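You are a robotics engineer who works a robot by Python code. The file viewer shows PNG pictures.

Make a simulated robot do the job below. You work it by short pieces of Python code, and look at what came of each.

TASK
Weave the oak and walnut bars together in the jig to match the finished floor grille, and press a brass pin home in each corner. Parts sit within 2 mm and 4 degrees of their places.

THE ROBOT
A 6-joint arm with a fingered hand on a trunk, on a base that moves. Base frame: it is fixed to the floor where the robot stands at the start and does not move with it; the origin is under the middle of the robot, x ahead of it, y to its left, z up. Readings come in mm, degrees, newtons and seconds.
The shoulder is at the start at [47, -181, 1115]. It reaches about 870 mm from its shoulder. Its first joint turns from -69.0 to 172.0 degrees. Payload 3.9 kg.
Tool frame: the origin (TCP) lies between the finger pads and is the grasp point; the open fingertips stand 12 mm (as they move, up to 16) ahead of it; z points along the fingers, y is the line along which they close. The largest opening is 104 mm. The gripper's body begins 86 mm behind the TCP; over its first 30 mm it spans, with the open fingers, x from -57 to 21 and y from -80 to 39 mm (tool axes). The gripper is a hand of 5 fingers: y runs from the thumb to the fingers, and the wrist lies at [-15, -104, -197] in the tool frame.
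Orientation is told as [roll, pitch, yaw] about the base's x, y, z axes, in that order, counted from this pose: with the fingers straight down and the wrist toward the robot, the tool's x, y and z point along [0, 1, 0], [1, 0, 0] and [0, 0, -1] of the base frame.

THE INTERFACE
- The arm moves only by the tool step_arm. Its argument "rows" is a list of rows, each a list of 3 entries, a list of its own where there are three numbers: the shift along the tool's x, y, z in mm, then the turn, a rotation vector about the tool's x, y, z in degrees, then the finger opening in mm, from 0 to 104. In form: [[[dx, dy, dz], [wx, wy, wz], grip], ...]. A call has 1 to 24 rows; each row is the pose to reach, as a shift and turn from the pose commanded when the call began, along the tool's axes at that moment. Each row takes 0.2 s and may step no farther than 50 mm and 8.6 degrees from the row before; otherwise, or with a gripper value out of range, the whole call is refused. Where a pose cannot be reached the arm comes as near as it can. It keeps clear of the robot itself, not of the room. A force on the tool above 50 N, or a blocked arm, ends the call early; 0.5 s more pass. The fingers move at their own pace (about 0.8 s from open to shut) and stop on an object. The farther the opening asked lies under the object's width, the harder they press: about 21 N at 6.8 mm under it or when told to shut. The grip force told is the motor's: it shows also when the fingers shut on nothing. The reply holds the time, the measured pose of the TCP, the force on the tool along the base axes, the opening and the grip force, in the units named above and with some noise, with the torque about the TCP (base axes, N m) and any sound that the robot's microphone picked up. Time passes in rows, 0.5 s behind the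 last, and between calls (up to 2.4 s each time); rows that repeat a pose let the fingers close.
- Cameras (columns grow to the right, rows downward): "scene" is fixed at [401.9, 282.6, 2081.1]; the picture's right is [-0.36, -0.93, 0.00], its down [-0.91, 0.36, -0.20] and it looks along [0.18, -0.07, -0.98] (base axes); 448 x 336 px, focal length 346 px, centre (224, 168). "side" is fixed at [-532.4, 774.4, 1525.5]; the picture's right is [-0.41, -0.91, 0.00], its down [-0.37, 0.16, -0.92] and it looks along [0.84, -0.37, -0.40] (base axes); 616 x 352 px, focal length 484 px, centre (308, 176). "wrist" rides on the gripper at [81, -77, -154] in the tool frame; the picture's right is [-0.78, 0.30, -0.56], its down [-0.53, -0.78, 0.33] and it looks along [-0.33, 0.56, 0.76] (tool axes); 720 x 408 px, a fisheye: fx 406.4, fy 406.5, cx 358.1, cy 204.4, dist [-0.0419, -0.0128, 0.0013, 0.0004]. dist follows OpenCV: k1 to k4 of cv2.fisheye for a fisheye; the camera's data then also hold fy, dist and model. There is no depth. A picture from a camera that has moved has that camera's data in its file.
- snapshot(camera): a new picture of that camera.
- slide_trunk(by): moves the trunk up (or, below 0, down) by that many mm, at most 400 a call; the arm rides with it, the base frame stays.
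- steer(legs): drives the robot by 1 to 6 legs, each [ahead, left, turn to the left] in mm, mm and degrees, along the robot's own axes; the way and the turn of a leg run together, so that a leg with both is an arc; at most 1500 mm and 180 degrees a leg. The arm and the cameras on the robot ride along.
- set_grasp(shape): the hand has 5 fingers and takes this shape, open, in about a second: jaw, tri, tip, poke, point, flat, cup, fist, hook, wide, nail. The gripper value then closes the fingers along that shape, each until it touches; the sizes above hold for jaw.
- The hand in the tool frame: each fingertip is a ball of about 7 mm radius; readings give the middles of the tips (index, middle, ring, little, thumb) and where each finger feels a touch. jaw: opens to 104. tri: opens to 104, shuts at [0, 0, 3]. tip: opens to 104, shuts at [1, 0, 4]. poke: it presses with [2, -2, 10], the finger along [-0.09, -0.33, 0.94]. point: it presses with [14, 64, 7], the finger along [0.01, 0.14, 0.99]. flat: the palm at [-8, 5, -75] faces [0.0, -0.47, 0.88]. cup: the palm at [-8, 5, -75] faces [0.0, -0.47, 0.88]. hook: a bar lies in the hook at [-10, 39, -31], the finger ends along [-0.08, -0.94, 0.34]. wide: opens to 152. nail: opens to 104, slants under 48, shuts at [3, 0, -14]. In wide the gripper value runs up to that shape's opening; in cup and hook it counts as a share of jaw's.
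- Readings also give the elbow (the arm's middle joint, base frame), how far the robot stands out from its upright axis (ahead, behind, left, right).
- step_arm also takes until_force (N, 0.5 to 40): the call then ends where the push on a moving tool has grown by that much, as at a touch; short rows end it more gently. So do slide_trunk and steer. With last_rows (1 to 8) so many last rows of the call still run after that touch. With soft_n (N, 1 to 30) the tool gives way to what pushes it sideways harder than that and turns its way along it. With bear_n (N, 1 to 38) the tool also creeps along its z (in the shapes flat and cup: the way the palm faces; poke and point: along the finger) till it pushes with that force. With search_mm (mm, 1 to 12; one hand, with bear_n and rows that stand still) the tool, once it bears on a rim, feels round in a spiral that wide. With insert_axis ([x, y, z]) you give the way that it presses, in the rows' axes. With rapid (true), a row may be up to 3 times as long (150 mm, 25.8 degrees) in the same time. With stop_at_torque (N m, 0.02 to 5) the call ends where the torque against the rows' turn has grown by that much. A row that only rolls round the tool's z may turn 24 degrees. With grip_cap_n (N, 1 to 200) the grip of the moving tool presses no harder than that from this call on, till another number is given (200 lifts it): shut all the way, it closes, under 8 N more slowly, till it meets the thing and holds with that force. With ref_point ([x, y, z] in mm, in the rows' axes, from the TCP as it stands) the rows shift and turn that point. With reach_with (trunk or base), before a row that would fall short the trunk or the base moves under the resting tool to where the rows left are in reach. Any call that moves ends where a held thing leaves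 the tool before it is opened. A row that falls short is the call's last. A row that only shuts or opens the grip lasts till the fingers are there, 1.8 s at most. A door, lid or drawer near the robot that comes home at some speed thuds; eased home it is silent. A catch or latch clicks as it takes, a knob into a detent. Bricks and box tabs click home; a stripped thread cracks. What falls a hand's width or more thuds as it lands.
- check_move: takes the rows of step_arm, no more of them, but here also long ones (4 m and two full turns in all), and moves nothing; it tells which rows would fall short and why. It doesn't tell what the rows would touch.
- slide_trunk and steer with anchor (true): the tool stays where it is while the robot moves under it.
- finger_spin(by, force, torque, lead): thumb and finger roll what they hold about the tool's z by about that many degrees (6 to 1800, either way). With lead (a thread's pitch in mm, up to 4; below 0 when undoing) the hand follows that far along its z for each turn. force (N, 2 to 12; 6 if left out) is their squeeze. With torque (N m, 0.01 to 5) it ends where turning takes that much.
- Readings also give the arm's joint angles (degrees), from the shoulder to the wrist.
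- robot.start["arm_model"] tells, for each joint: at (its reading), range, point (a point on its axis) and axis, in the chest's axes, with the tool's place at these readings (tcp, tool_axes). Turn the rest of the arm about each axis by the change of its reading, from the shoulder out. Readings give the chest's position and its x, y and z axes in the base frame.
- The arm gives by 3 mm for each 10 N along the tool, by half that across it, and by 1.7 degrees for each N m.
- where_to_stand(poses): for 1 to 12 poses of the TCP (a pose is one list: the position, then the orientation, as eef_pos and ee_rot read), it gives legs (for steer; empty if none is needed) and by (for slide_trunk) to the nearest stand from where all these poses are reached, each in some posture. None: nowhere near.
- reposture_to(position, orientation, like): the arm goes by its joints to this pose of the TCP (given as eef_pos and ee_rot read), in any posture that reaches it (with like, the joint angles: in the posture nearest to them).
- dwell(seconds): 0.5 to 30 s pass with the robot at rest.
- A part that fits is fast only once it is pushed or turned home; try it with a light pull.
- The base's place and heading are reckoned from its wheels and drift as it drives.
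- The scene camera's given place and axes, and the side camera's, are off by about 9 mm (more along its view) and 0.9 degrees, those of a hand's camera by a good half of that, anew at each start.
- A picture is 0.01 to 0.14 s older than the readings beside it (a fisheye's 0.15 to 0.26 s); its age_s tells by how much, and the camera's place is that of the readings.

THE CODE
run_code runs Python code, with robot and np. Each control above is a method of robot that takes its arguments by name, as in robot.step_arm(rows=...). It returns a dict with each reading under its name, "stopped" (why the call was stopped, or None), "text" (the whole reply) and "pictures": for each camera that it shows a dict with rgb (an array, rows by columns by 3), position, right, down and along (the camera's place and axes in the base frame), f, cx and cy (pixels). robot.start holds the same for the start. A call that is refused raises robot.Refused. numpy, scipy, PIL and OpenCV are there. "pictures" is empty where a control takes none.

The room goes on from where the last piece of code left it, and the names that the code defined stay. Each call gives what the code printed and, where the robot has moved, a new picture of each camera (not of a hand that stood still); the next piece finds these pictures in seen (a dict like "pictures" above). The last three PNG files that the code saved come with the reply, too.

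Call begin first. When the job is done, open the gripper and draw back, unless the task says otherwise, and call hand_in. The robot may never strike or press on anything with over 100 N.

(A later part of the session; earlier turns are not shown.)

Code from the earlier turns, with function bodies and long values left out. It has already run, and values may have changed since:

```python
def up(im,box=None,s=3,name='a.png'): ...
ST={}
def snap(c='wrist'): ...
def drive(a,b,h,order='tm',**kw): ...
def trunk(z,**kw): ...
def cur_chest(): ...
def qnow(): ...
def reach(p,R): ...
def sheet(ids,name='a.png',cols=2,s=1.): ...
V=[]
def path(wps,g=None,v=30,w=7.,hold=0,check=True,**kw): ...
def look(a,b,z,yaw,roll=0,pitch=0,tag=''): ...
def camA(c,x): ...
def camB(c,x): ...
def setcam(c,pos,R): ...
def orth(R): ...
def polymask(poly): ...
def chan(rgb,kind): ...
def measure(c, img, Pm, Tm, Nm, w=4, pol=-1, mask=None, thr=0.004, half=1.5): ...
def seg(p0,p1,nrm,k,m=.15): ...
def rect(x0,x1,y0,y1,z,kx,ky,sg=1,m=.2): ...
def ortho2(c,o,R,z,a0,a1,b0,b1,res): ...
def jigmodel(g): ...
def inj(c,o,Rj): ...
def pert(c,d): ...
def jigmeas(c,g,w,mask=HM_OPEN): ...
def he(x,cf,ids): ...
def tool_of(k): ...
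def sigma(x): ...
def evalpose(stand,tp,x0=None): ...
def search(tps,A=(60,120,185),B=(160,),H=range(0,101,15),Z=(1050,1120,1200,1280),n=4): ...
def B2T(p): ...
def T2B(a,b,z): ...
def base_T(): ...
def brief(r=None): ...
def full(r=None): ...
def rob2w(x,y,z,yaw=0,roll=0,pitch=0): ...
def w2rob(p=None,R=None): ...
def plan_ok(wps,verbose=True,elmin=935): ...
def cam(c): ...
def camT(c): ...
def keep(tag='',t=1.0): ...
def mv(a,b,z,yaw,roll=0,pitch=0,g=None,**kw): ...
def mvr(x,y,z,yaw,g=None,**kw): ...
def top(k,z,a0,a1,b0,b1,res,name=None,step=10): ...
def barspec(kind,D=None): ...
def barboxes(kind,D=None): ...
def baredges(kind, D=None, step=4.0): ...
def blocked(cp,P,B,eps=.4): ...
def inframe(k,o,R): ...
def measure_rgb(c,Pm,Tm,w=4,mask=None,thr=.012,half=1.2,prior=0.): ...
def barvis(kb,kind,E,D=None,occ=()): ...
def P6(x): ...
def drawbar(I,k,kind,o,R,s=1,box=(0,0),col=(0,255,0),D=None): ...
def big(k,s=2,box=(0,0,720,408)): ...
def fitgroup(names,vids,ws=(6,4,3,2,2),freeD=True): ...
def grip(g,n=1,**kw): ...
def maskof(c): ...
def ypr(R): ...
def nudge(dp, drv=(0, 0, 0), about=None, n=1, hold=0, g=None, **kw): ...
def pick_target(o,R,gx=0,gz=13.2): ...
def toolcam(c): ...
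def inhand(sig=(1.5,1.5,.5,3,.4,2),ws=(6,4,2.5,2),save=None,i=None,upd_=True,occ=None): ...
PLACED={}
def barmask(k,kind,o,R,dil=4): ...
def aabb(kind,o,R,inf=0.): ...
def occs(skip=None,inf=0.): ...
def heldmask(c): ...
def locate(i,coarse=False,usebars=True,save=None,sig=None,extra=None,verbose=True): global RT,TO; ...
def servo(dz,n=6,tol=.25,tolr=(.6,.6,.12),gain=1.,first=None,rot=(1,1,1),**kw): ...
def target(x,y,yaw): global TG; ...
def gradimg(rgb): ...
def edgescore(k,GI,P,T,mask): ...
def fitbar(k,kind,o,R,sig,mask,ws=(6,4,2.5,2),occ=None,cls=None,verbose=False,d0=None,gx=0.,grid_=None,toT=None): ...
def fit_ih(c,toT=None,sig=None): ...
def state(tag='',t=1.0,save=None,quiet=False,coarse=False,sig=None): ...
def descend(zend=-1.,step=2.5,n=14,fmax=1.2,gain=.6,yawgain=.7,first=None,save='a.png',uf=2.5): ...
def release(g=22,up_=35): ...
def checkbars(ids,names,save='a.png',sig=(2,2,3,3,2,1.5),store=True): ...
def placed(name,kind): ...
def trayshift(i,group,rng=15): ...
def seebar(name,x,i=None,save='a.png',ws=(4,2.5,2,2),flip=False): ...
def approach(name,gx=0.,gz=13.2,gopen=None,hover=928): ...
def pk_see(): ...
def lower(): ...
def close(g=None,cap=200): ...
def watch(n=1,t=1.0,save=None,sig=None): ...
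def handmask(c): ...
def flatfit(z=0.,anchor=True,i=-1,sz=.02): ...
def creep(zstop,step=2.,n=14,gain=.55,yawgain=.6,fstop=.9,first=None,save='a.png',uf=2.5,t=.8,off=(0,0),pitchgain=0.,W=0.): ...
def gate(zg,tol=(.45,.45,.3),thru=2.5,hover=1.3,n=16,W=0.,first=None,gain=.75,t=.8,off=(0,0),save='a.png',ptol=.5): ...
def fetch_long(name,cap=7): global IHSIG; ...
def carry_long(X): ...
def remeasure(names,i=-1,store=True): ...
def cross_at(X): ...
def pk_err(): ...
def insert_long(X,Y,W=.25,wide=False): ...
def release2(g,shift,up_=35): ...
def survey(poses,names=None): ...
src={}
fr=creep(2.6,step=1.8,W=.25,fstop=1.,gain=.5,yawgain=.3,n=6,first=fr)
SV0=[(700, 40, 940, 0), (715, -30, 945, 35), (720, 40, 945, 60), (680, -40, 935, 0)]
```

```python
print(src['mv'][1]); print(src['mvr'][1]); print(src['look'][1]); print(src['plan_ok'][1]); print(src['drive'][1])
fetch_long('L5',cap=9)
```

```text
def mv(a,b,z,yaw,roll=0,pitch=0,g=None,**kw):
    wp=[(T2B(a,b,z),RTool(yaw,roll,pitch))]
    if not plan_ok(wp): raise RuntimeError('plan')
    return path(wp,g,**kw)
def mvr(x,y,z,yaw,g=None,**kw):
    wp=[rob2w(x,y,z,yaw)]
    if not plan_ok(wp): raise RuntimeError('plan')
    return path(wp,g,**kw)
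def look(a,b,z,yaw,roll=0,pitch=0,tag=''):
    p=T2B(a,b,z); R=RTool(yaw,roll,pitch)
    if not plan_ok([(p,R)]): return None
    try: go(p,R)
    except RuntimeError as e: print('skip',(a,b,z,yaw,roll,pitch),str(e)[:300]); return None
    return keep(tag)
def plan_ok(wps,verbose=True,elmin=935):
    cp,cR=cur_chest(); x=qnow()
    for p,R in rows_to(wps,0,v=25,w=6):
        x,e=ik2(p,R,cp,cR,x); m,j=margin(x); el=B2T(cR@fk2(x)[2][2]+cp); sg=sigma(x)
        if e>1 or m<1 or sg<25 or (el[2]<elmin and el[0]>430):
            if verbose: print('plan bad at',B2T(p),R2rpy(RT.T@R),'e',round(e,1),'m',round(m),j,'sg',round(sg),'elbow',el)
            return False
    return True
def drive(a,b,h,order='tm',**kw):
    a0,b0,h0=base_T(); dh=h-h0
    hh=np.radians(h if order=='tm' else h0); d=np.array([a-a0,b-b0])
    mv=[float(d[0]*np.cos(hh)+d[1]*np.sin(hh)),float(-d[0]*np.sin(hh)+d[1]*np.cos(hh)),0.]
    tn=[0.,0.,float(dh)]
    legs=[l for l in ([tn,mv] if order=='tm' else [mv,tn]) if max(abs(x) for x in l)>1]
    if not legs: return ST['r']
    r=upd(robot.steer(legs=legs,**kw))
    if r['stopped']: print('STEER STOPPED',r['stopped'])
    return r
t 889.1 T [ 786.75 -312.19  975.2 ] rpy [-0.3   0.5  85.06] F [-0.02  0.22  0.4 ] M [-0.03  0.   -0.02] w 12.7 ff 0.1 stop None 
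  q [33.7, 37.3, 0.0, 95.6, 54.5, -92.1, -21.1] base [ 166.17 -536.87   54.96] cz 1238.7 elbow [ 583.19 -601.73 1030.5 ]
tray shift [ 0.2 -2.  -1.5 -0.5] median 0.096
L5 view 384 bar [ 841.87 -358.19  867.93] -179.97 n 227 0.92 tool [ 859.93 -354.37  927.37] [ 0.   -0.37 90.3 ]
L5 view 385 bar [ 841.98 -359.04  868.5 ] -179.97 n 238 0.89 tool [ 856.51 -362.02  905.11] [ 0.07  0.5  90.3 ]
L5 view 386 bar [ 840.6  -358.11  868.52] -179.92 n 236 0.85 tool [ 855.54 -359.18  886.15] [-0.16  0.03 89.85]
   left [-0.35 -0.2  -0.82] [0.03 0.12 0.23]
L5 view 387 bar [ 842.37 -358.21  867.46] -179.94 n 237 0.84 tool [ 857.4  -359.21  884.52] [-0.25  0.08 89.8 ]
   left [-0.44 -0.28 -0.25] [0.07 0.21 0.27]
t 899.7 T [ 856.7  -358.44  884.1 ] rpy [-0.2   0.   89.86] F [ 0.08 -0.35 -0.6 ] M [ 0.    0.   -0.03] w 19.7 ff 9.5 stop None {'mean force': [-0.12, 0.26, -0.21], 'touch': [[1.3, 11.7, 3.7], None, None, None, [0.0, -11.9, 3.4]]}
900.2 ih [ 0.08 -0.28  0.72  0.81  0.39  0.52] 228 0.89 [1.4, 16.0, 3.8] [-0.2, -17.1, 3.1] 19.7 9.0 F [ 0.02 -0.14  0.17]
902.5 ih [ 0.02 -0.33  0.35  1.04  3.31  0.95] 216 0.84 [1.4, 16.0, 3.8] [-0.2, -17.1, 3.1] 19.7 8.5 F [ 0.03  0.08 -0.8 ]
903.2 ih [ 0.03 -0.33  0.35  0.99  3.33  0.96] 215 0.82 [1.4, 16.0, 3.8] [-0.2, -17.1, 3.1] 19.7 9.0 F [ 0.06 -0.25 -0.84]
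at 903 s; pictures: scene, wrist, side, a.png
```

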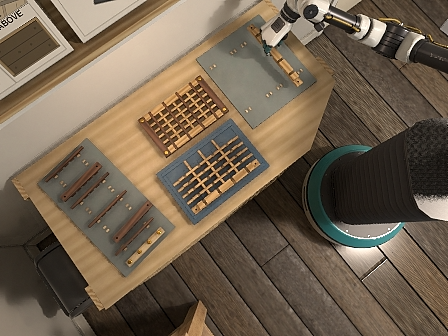

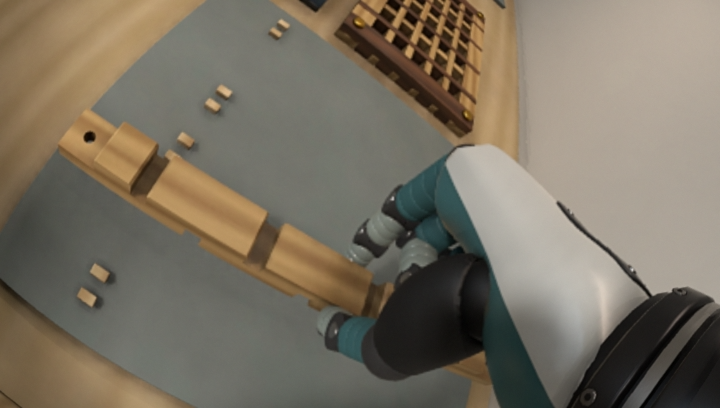

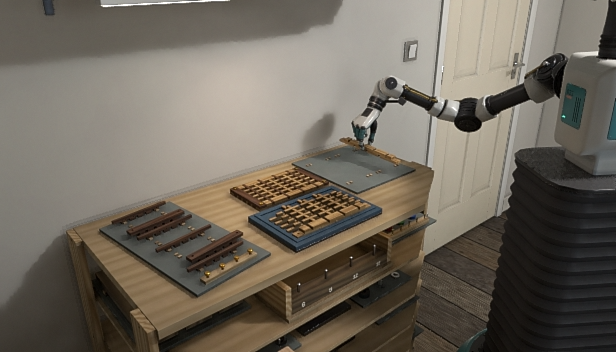

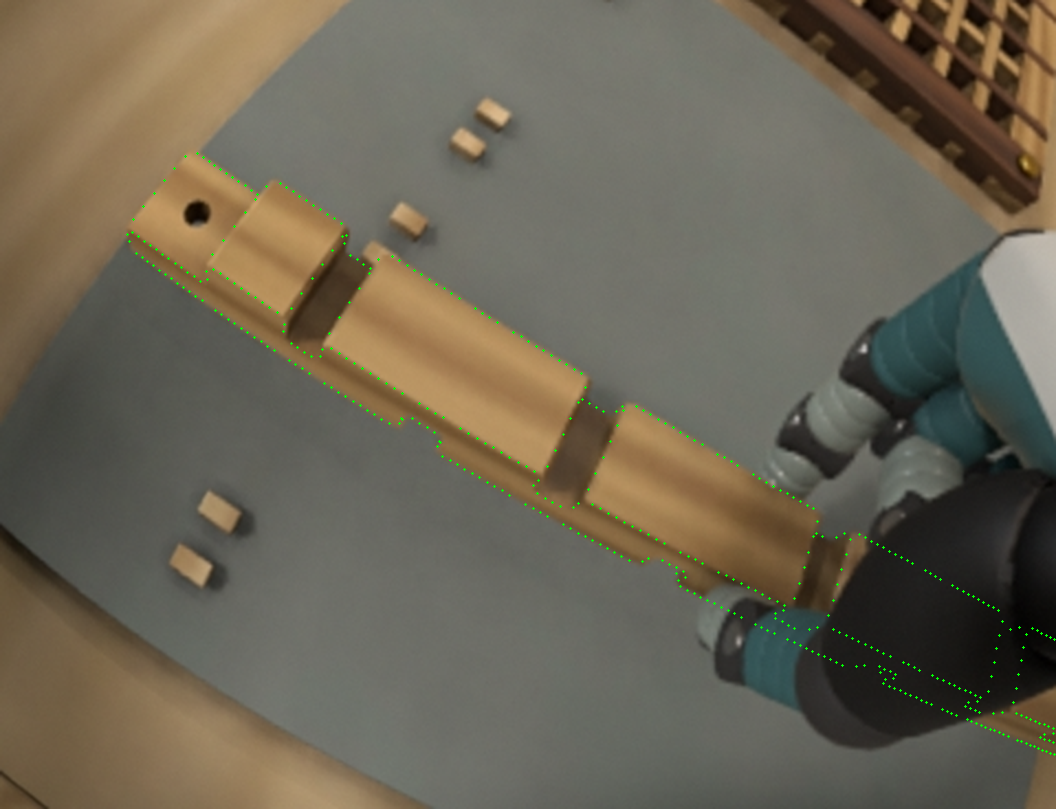

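```python
fr=carry_long(73)
fr=servo(34,n=3,tol=1,tolr=(.5,1.5,.8),t=.8,first=fr,save='a.png')
remeasure(list(PLACED),store=False); cross_at(73)
```

```text
t 913.8 T [734.62  90.48 969.4 ] rpy [ 0.1  -0.2   4.76] F [-0.41  0.05 -1.1 ] M [ 0.02  0.02 -0.01] w 18.9 ff 9.4 stop None {'touch': [[1.2, 12.0, 3.2], None, None, None, [-0.1, -11.8, 2.9]]}
  q [29.8, 25.4, 0.0, 100.9, 6.6, -95.9, 29.2] base [ 58.95 112.49  36.66] cz 1239.5 elbow [397.   -42.78 986.2 ]
391 err [10.72 31.14 72.99] rot [-3.85  0.68  6.41] | ih [-1.02 -0.21  0.04  1.  ] 0.81 jig 0.87 F [-0.06  0.21 -0.7 ]
392 err [-0.2   1.19 35.08] rot [-0.11  1.63 -0.47] | ih [-0.69 -0.22  0.84  0.21] 0.79 jig 0.82 F [ 0.26 -0.1  -0.5 ]
393 err [ 0.62 -0.1  34.12] rot [ 0.11 -0.17 -0.38] | ih [-0.73 -0.24  0.81  0.28] 0.77 jig 0.83 F [ 0.05 -0.28 -0.59]
   O+60 [-0.8  -0.15] 0.1 n 45 0.98 sd [0.12 0.07 0.1 ]
   O0 [-0.85 -0.19] 0.09 n 41 0.88 sd [0.14 0.12 0.14]
   O-60 [-0.86 -0.3 ] 0.1 n 9 0.89 sd [0.2  0.2  0.19]
numpy/_core/fromnumeric.py:3860: RuntimeWarning: Mean of empty slice.
  return _methods._mean(a, axis=axis, dtype=dtype,
numpy/_core/_methods.py:144: RuntimeWarning: invalid value encountered in scalar divide
  ret = ret.dtype.type(ret / rcount)
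   L-73 [-0.33 -0.77] -0.06 n 0 nan sd [0.5 0.5 0.2]
   L-39 [-0.48 -0.76] 0.06 n 13 1.0 sd [0.16 0.31 0.16]
   L-13 [-0.08 -0.71] 0.0 n 33 0.91 sd [0.12 0.21 0.12]
   L13 [ 0.03 -0.62] 0.01 n 60 0.85 sd [0.12 0.08 0.06]
   L39 [ 0.06 -0.4 ] 0.02 n 230 0.85 sd [0.09 0.03 0.02]
cross bars at 73 dx [-0.76 -0.68 -0.59] dy [-0.08 -0.07 -0.18]
at 920 s; pictures: scene, wrist, side, a.png
```

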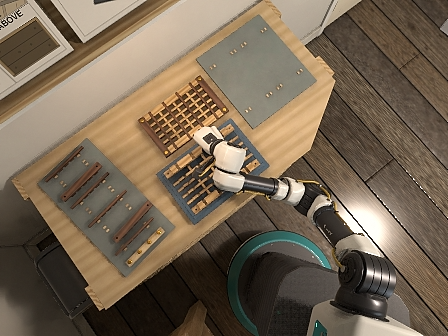

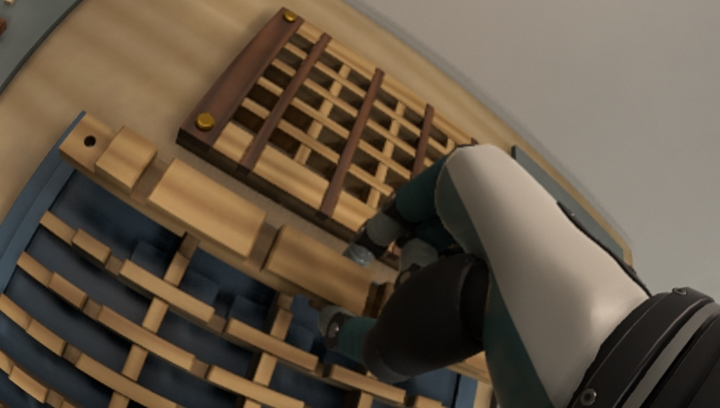

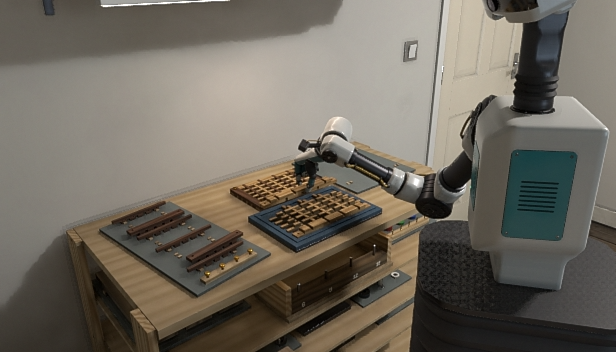

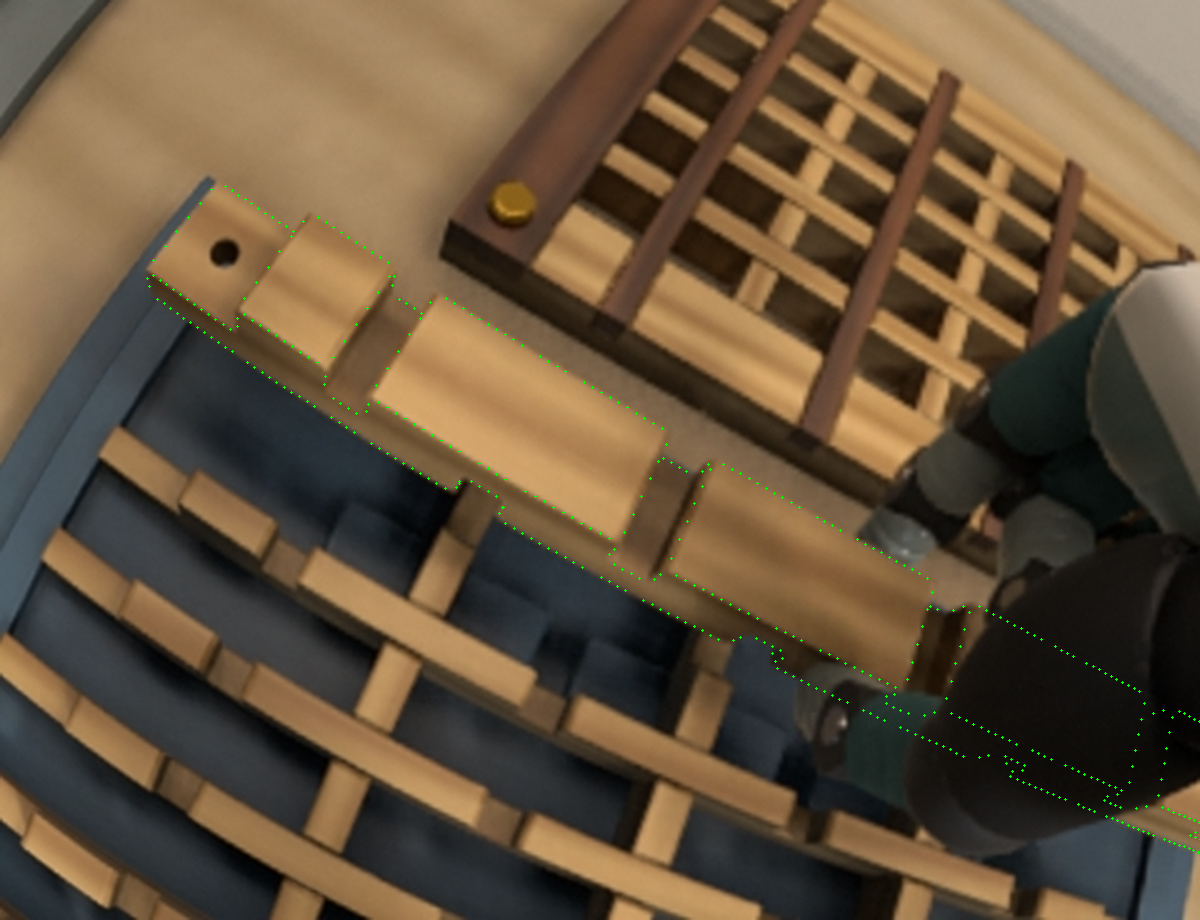

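```python
fr=insert_long(73-0.1,-0.25,W=.65)
```

```text
394 err [ 1.22  1.04 34.26] rot [ 0.73 -0.58 -2.96] | ih [ 0.01 -0.02  0.37 -2.31] 0.84 jig 0.83 F [ 0.03  0.13 -0.43]
395 err [-0.17 -0.3  29.75] rot [-0.42 -1.44  0.55] | ih [-0.56 -0.07 -0.46 -0.32] 0.84 jig 0.81 F [ 0.01  0.07 -0.71]
396 err [ 0.13  0.27 25.67] rot [-0.37 -0.3   0.57] | ih [-0.59 -0.08 -0.44 -0.33] 0.85 jig 0.82 F [-0.27  0.1  -0.5 ]
397 err [ 0.56  0.39 21.95] rot [-0.17 -0.67  0.04] | ih [-0.34  0.02 -0.46 -0.35] 0.84 jig 0.81 F [-0.28  0.14 -0.95]
  go
398 err [ 0.39 -0.39 16.19] rot [-0.19 -0.54  0.08] | ih [-0.35  0.05 -0.47 -0.33] 0.84 jig 0.82 F [-0.14  0.29 -0.72]
  through
399 err [ 0.01  0.47 14.08] rot [-0.25 -0.53  0.04] | ih [-0.31  0.07 -0.51 -0.35] 0.85 jig 0.83 F [ 0.08  0.21 -0.59]
400 err [-0.15 -0.43 11.55] rot [-0.31 -0.61  0.11] | ih [-0.28  0.07 -0.52 -0.28] 0.84 jig 0.82 F [-0.12  0.19 -0.49]
401 err [-0.23 -0.56 10.44] rot [-0.65 -0.53  0.11] | ih [-0.32 -0.05 -0.51 -0.27] 0.83 jig 0.8 F [ 0.27 -0.14 -0.6 ]
402 err [-0.24 -0.24 10.38] rot [-0.62 -0.03  0.15] | ih [-0.27  0.09 -0.47 -0.23] 0.84 jig 0.81 F [-0.2   0.08 -0.53]
  go
403 err [-0.07 -0.55  7.08] rot [ 1.46 -0.19  0.23] | ih [-0.59 -0.06 -0.55 -0.17] 0.87 jig 0.85 F [ 0.26  0.29 -0.65]
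  through
at 933 s; pictures: scene, wrist, side, a.png
```

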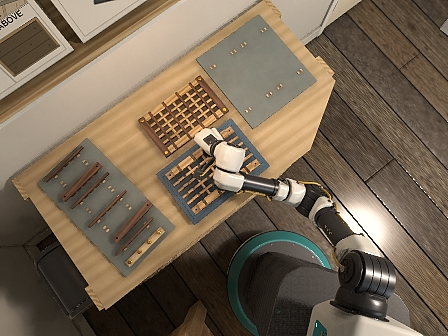

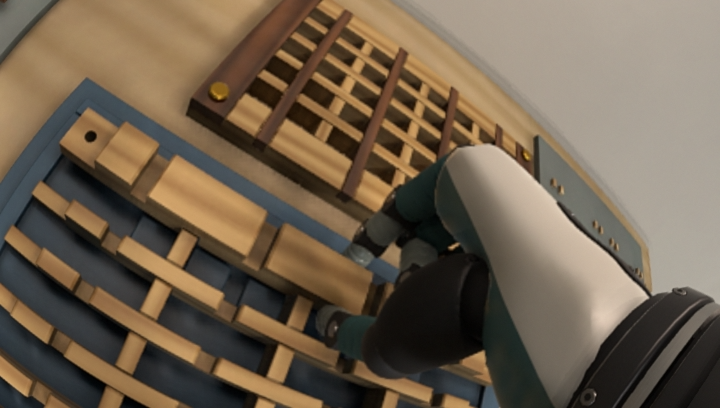

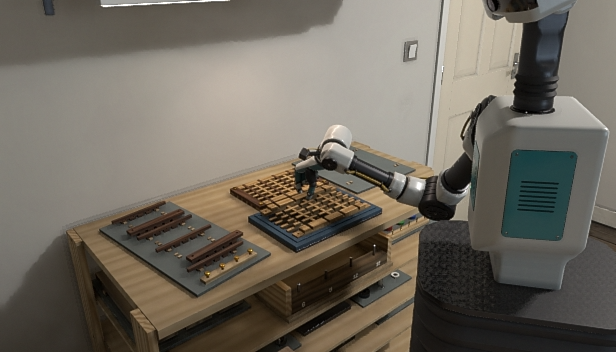

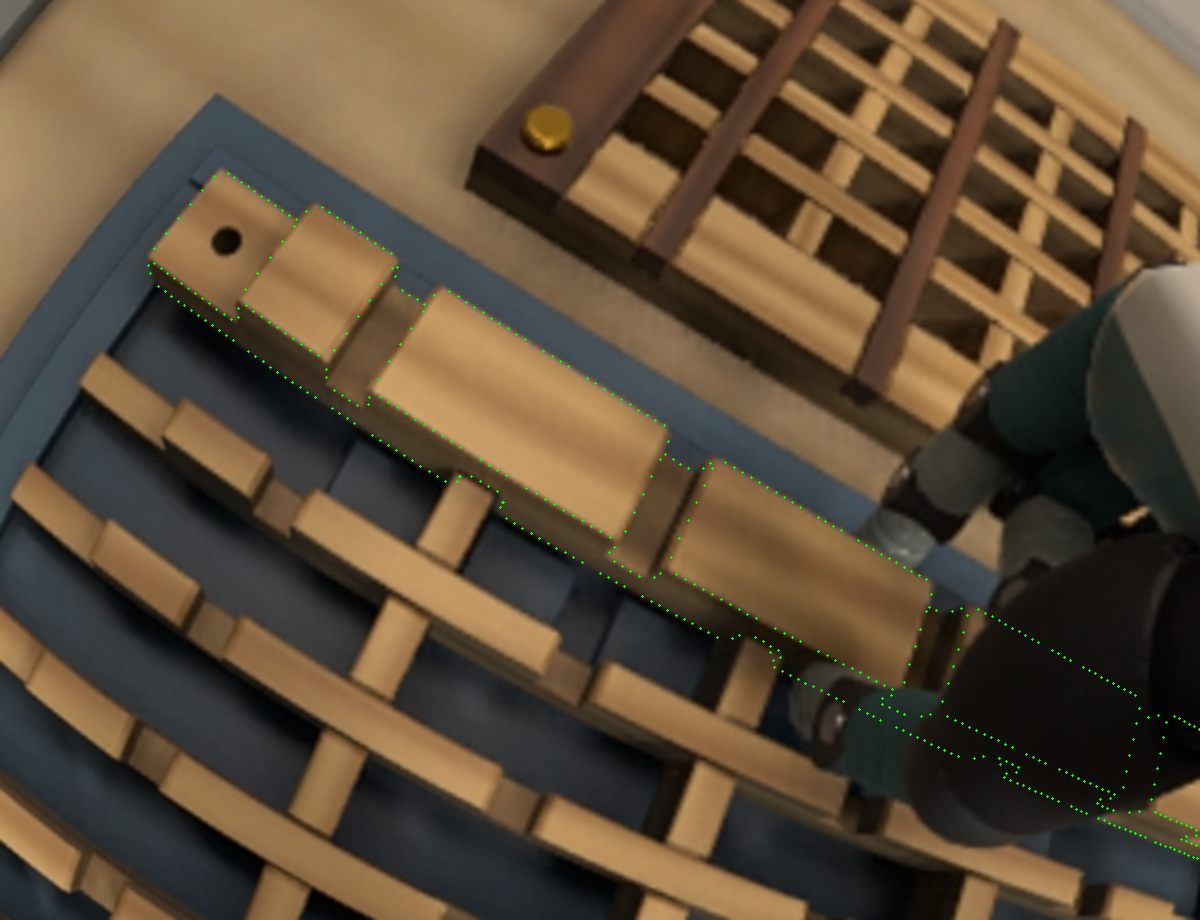

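```python
r=nudge([0,.45,0],[0,0,-.15],about=ST['bar'][0],until_force=3)
fr=state(save='a.png',t=.8)
fr=creep(4.6,step=1.3,W=.65,fstop=1.,gain=.5,yawgain=.3,n=2,first=fr)
```

```text
404 err [-0.16  0.    7.27] rot [ 1.23 -0.07  0.23] | ih [-0.7  -0.18 -0.47 -0.14] 0.85 jig 0.83 F [ 0.83 -0.12 -0.62]
405 err [-0.15 -0.16  6.42] rot [1.97 0.01 0.25] | ih [-0.62 -0.18 -0.37 -0.13] 0.86 jig 0.83 F [0.75 0.3  0.04]
406 err [-0.16  0.48  5.85] rot [2.66 0.01 0.23] | ih [-0.75 -0.27 -0.34 -0.13] 0.88 jig 0.79 F [ 0.98 -0.73 -0.12]
at 937 s; pictures: scene, wrist, side, a.png
```

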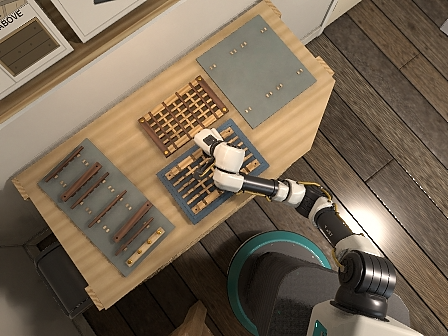

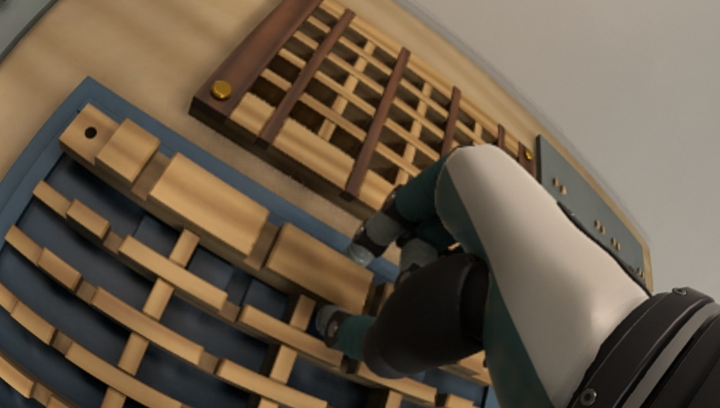

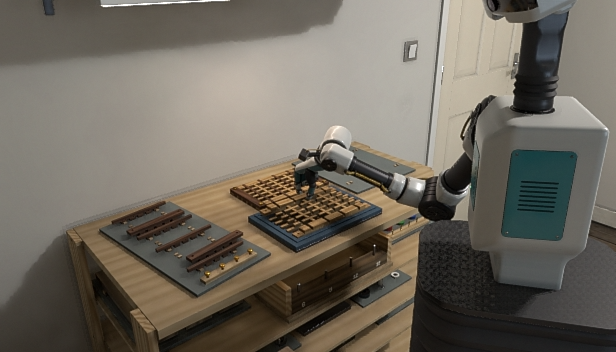

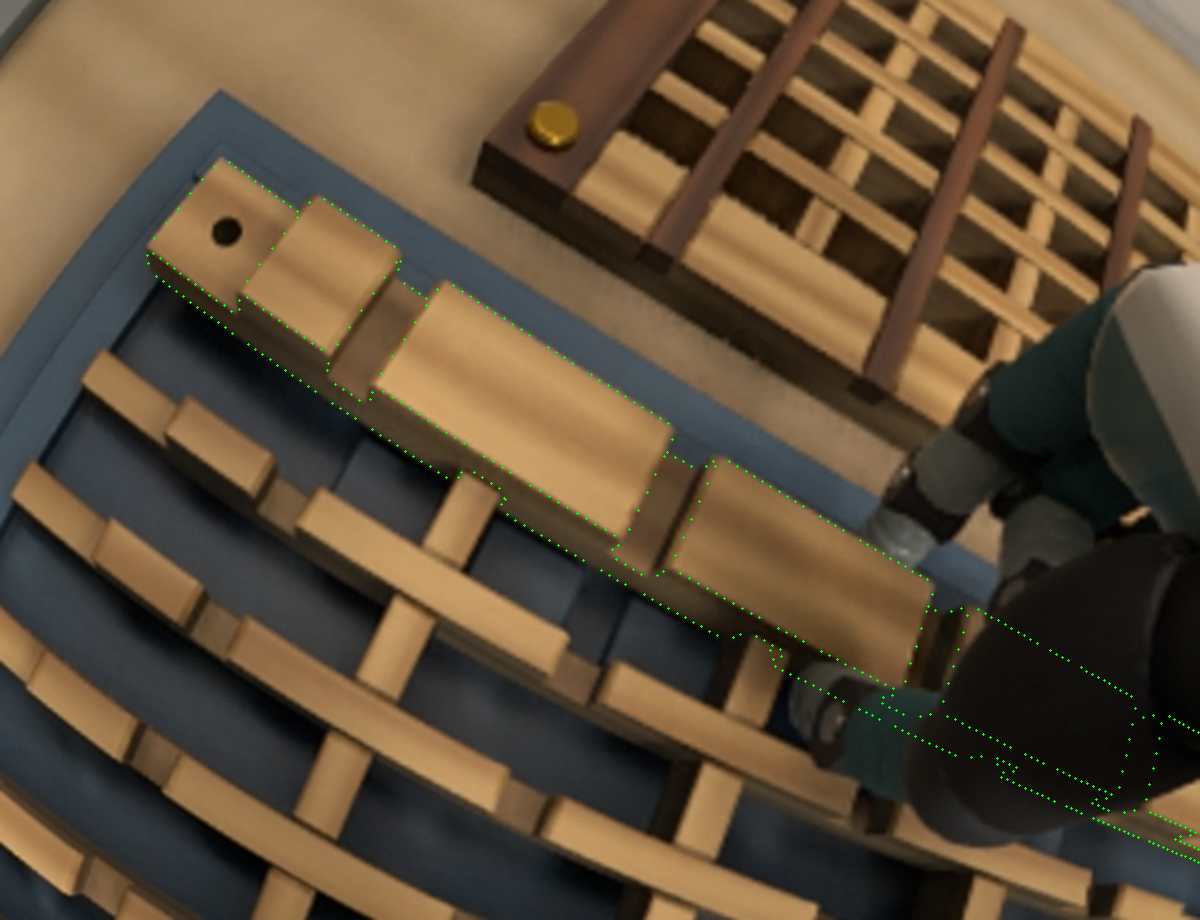

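```python
remeasure(['O+60','O0','O-60','L39'],store=False)
up(V[-1]['rgb'],(150,200,230,280),12,'b.png')
up(V[402]['rgb'],(150,200,230,280),12,'c.png')
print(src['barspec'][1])
```

```text
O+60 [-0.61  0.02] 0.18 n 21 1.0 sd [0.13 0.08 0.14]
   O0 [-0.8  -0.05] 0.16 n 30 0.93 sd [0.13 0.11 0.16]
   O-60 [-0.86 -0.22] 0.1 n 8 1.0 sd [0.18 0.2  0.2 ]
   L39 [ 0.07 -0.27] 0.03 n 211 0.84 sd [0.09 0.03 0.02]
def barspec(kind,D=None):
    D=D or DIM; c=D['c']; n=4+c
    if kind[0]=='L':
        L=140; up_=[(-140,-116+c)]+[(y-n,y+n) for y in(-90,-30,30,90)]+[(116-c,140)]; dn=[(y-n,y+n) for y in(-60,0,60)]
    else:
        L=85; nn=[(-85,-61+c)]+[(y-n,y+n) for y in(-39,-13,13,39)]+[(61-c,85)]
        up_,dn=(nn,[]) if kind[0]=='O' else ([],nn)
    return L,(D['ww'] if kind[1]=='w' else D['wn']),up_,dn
at 937 s; pictures: b.png, c.png
```

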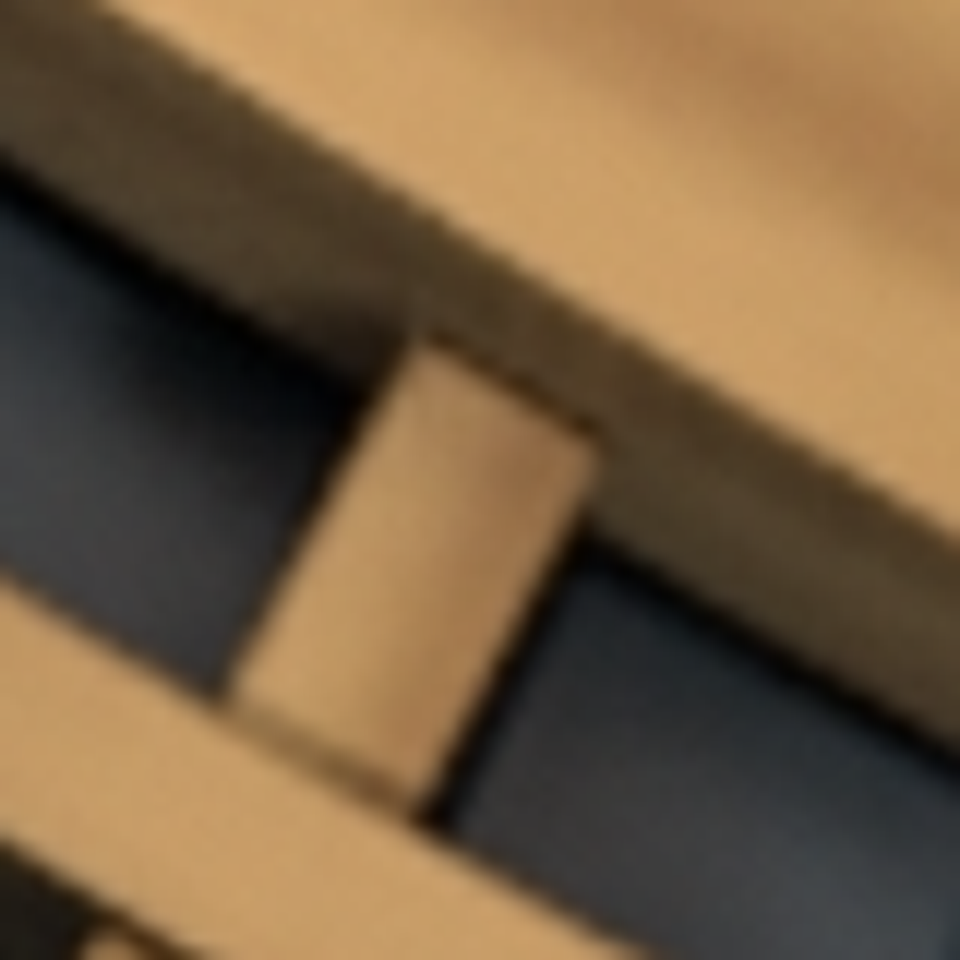

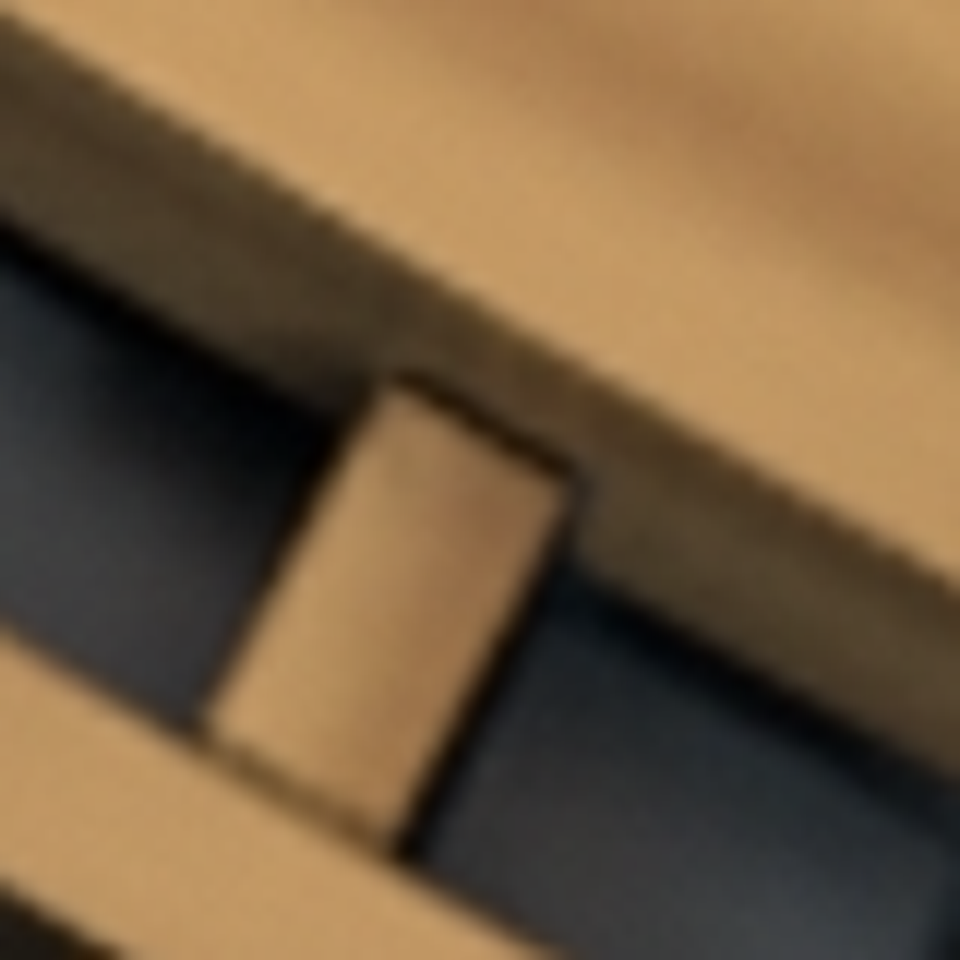

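```python
target(73+.35,-0.1,90)
r=nudge([0.2,0,2.5],about=ST['bar'][0],until_force=4)
fr=state(t=.8)
e,er=fr
r=nudge([-e[0]*.9,-e[1]*.7,0],[0,0,-er[2]-.15],about=ST['bar'][0],until_force=4)
fr=state(t=.8,save='a.png')
```

```text
407 err [-0.55 -0.12  6.78] rot [ 1.54 -0.16  0.3 ] | ih [-0.7  -0.15 -0.52 -0.12] 0.87 jig 0.85 F [ 0.87  0.16 -0.79]
408 err [-0.16 -0.16  6.4 ] rot [-0.83 -0.23 -0.17] | ih [-0.42  0.03 -0.66 -0.07] 0.83 jig 0.88 F [ 0.17  0.2  -0.73]
at 940 s; pictures: scene, wrist, side, a.png
```

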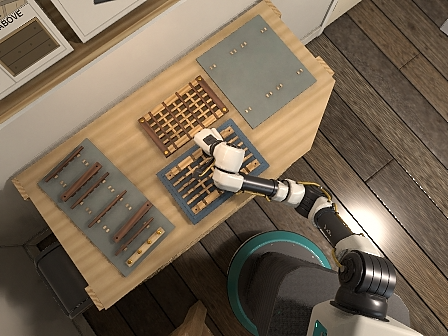

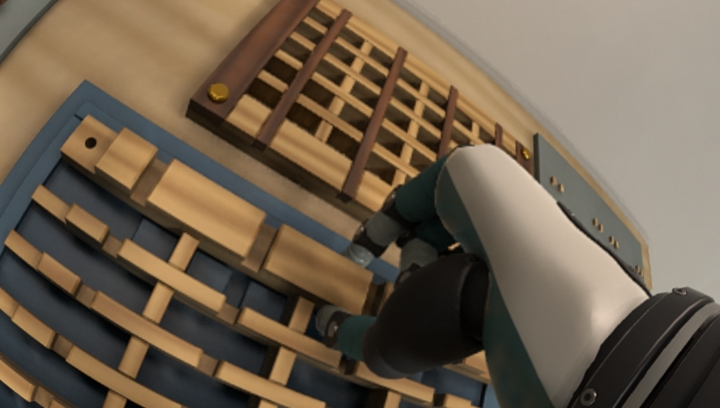

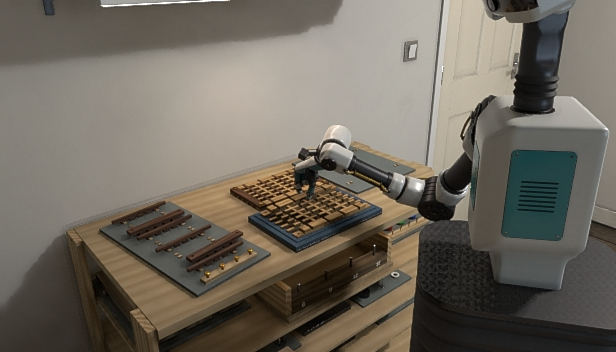

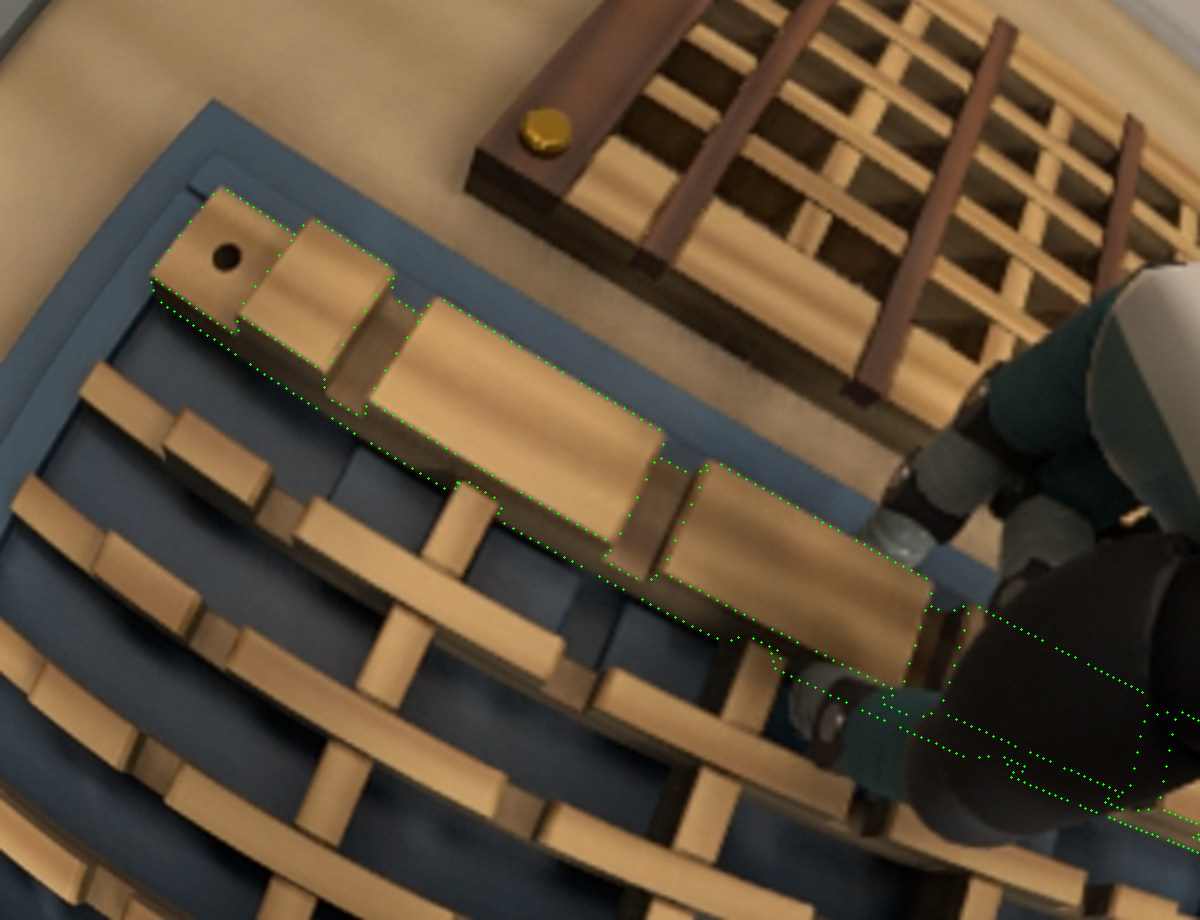

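```python
target(73+.1,-0.25,90.05)
fr=creep(2.6,step=1.5,W=.65,fstop=1.,gain=.5,yawgain=.5,n=4,pitchgain=.3)
```

```text
409 err [0.03 0.07 6.43] rot [-0.92 -0.21 -0.23] | ih [-0.35  0.05 -0.65 -0.08] 0.82 jig 0.86 F [ 0.17  0.07 -0.61]
410 err [0.23 0.44 5.18] rot [-0.74 -0.58  0.17] | ih [-0.61 -0.03 -0.8   0.32] 0.85 jig 0.84 F [ 0.06 -0.32 -0.69]
411 err [ 0.   -0.16  3.5 ] rot [-0.59 -0.54  0.17] | ih [-0.54 -0.06 -0.82  0.32] 0.8 jig 0.83 F [-0.17 -0.19 -0.52]
412 err [ 0.35 -0.    3.47] rot [-0.38 -0.14 -0.13] | ih [-0.87 -0.12 -0.85  0.48] 0.82 jig 0.87 F [-0.03 -0.01 -0.9 ]
413 err [-0.3  -0.    2.68] rot [-0.92  0.31 -0.03] | ih [-0.87 -0.48 -0.35  0.56] 0.75 jig 0.86 F [ 0.62 -0.31 -0.67]
at 946 s; pictures: scene, wrist, side, a.png
```

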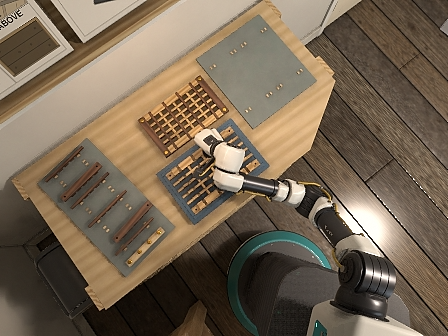

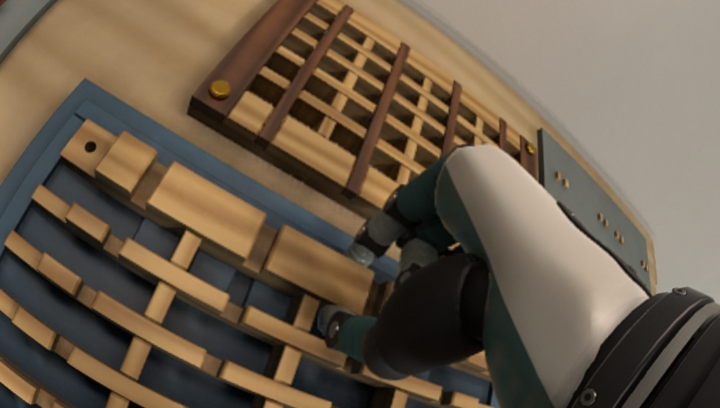

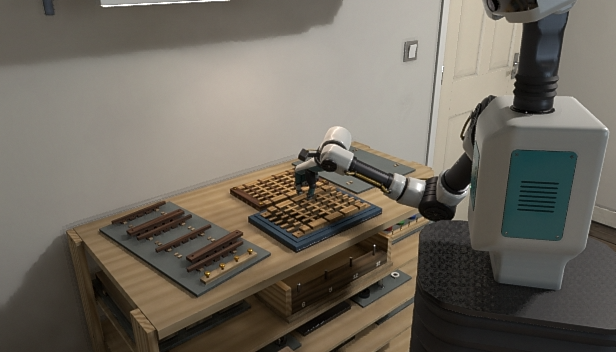

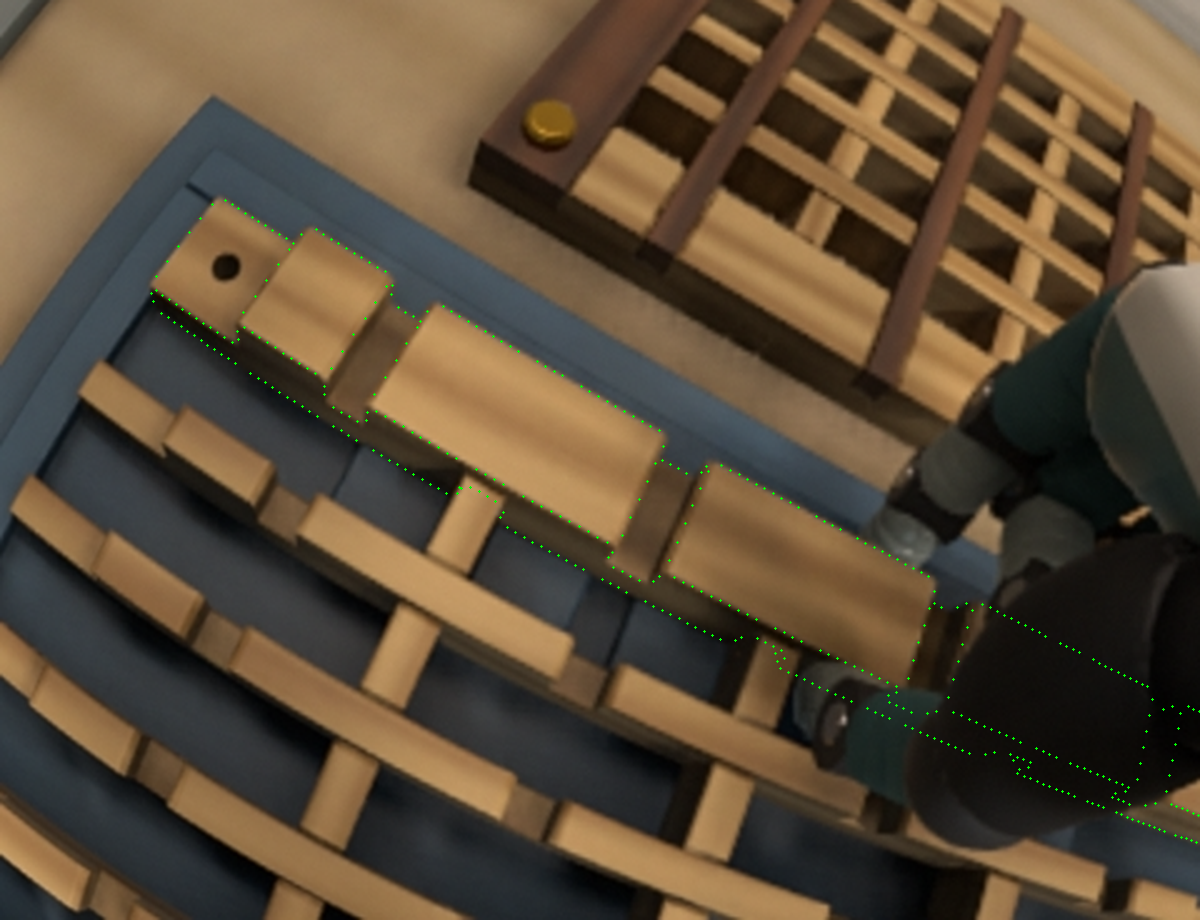

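```python
r=nudge([0.1,.5,-.8],about=ST['bar'][0],until_force=2.5)
fr=state(t=.8,save='a.png')
```

```text
414 err [0.11 0.3  1.34] rot [-0.34  0.25 -0.23] | ih [-0.94 -0.43 -0.48  0.35] 0.82 jig 0.85 F [-0.16 -0.25 -0.48]
at 947 s; pictures: scene, wrist, side, a.png
```

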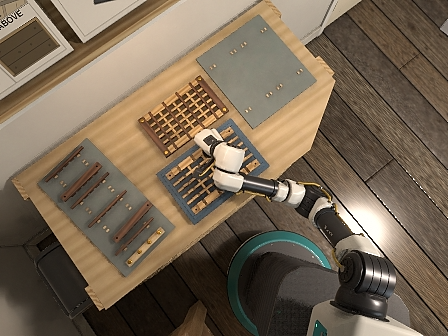

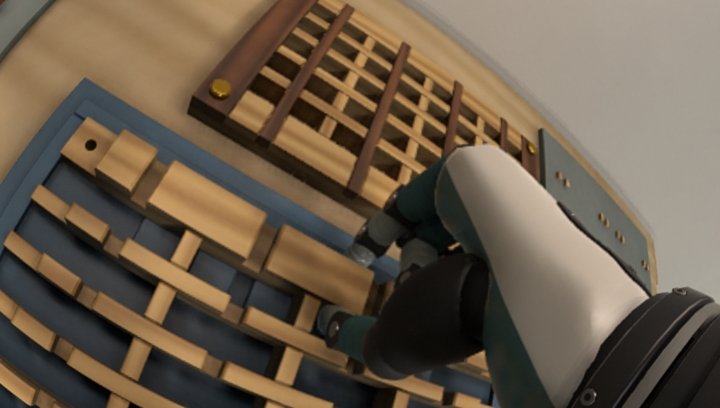

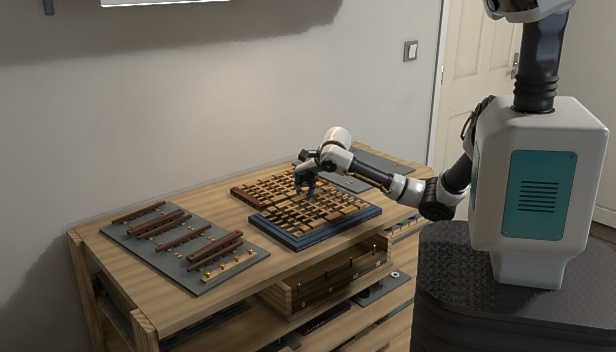

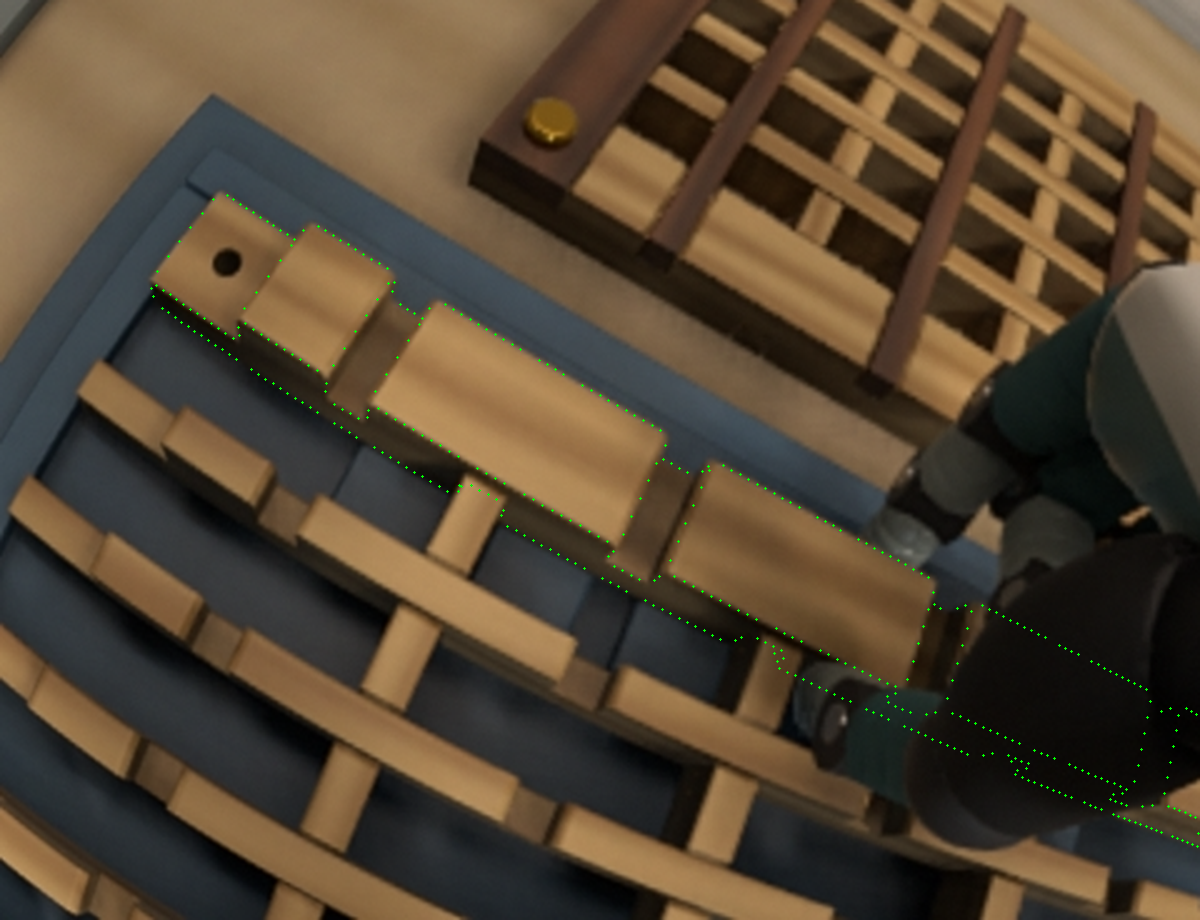

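```python
release2(28,[1.3,0,1.5]); target(73,0,90); placed('L73','Lw')
SV0=[(730, 40, 945, 0), (730, 60, 945, 35), (740, 40, 950, 60), (700, 10, 945, 60),(690,60,945,30)]
ids=survey(SV0)
```

```text
t 948.2 T [728.18  50.31 897.9 ] rpy [ 5.1  -0.2  -1.73] F [0.67 0.07 1.  ] M [-0.02 -0.02  0.04] w 27.7 ff 0.0 stop None {'mean force': [0.2, 0.03, -0.25], 'touch': [None, None, None, None, [-1.2, -30.6, -0.4]]}
t 949.2 T [729.5   50.98 908.5 ] rpy [ 5.1  -0.2  -1.73] F [0.67 0.07 2.1 ] M [-0.03 -0.01 -0.01] w 28.9 ff 0.1 stop None 
O+60 free [0.42 0.14 0.24] rot [ 0.06 -0.1   0.07] n304 0.98 | flat [0.45 0.18] 0.08 0.97
O0 free [-1.07  0.09  0.22] rot [ 0.19 -0.15  0.16] n275 0.93 | flat [-1.04  0.05] 0.15 0.94
O-60 free [-1.04 -0.06  0.18] rot [-0.18  0.08  0.13] n118 0.92 | flat [-0.97 -0.02] 0.11 0.9
L-73 free [-0.43 -0.75 -0.04] rot [ 0.28 -0.01 -0.09] n478 0.91 | flat [-0.42 -0.79] -0.06 0.91
L-39 free [-0.58 -0.67 -0.21] rot [0.37 0.22 0.05] n355 0.93 | flat [-0.55 -0.78] 0.05 0.9
L-13 free [-0.15 -0.34 -0.55] rot [0.26 0.22 0.03] n583 0.86 | flat [-0.22 -0.5 ] -0.03 0.86
L13 free [-0.21 -0.17 -0.25] rot [0.19 0.3  0.01] n813 0.86 | flat [-0.2 -0.2] -0.04 0.85
L39 free [-0.18 -0.11  0.03] rot [ 0.07 -0.11  0.  ] n1022 0.87 | flat [-0.2  -0.07] -0.03 0.86
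L73 free [ 0.81 -0.29 -0.08] rot [ 0.3  -0.24  0.16] n998 0.86 | flat [ 0.69 -0.28] 0.0 0.83
at 961 s; pictures: scene, wrist, side, a.png
```

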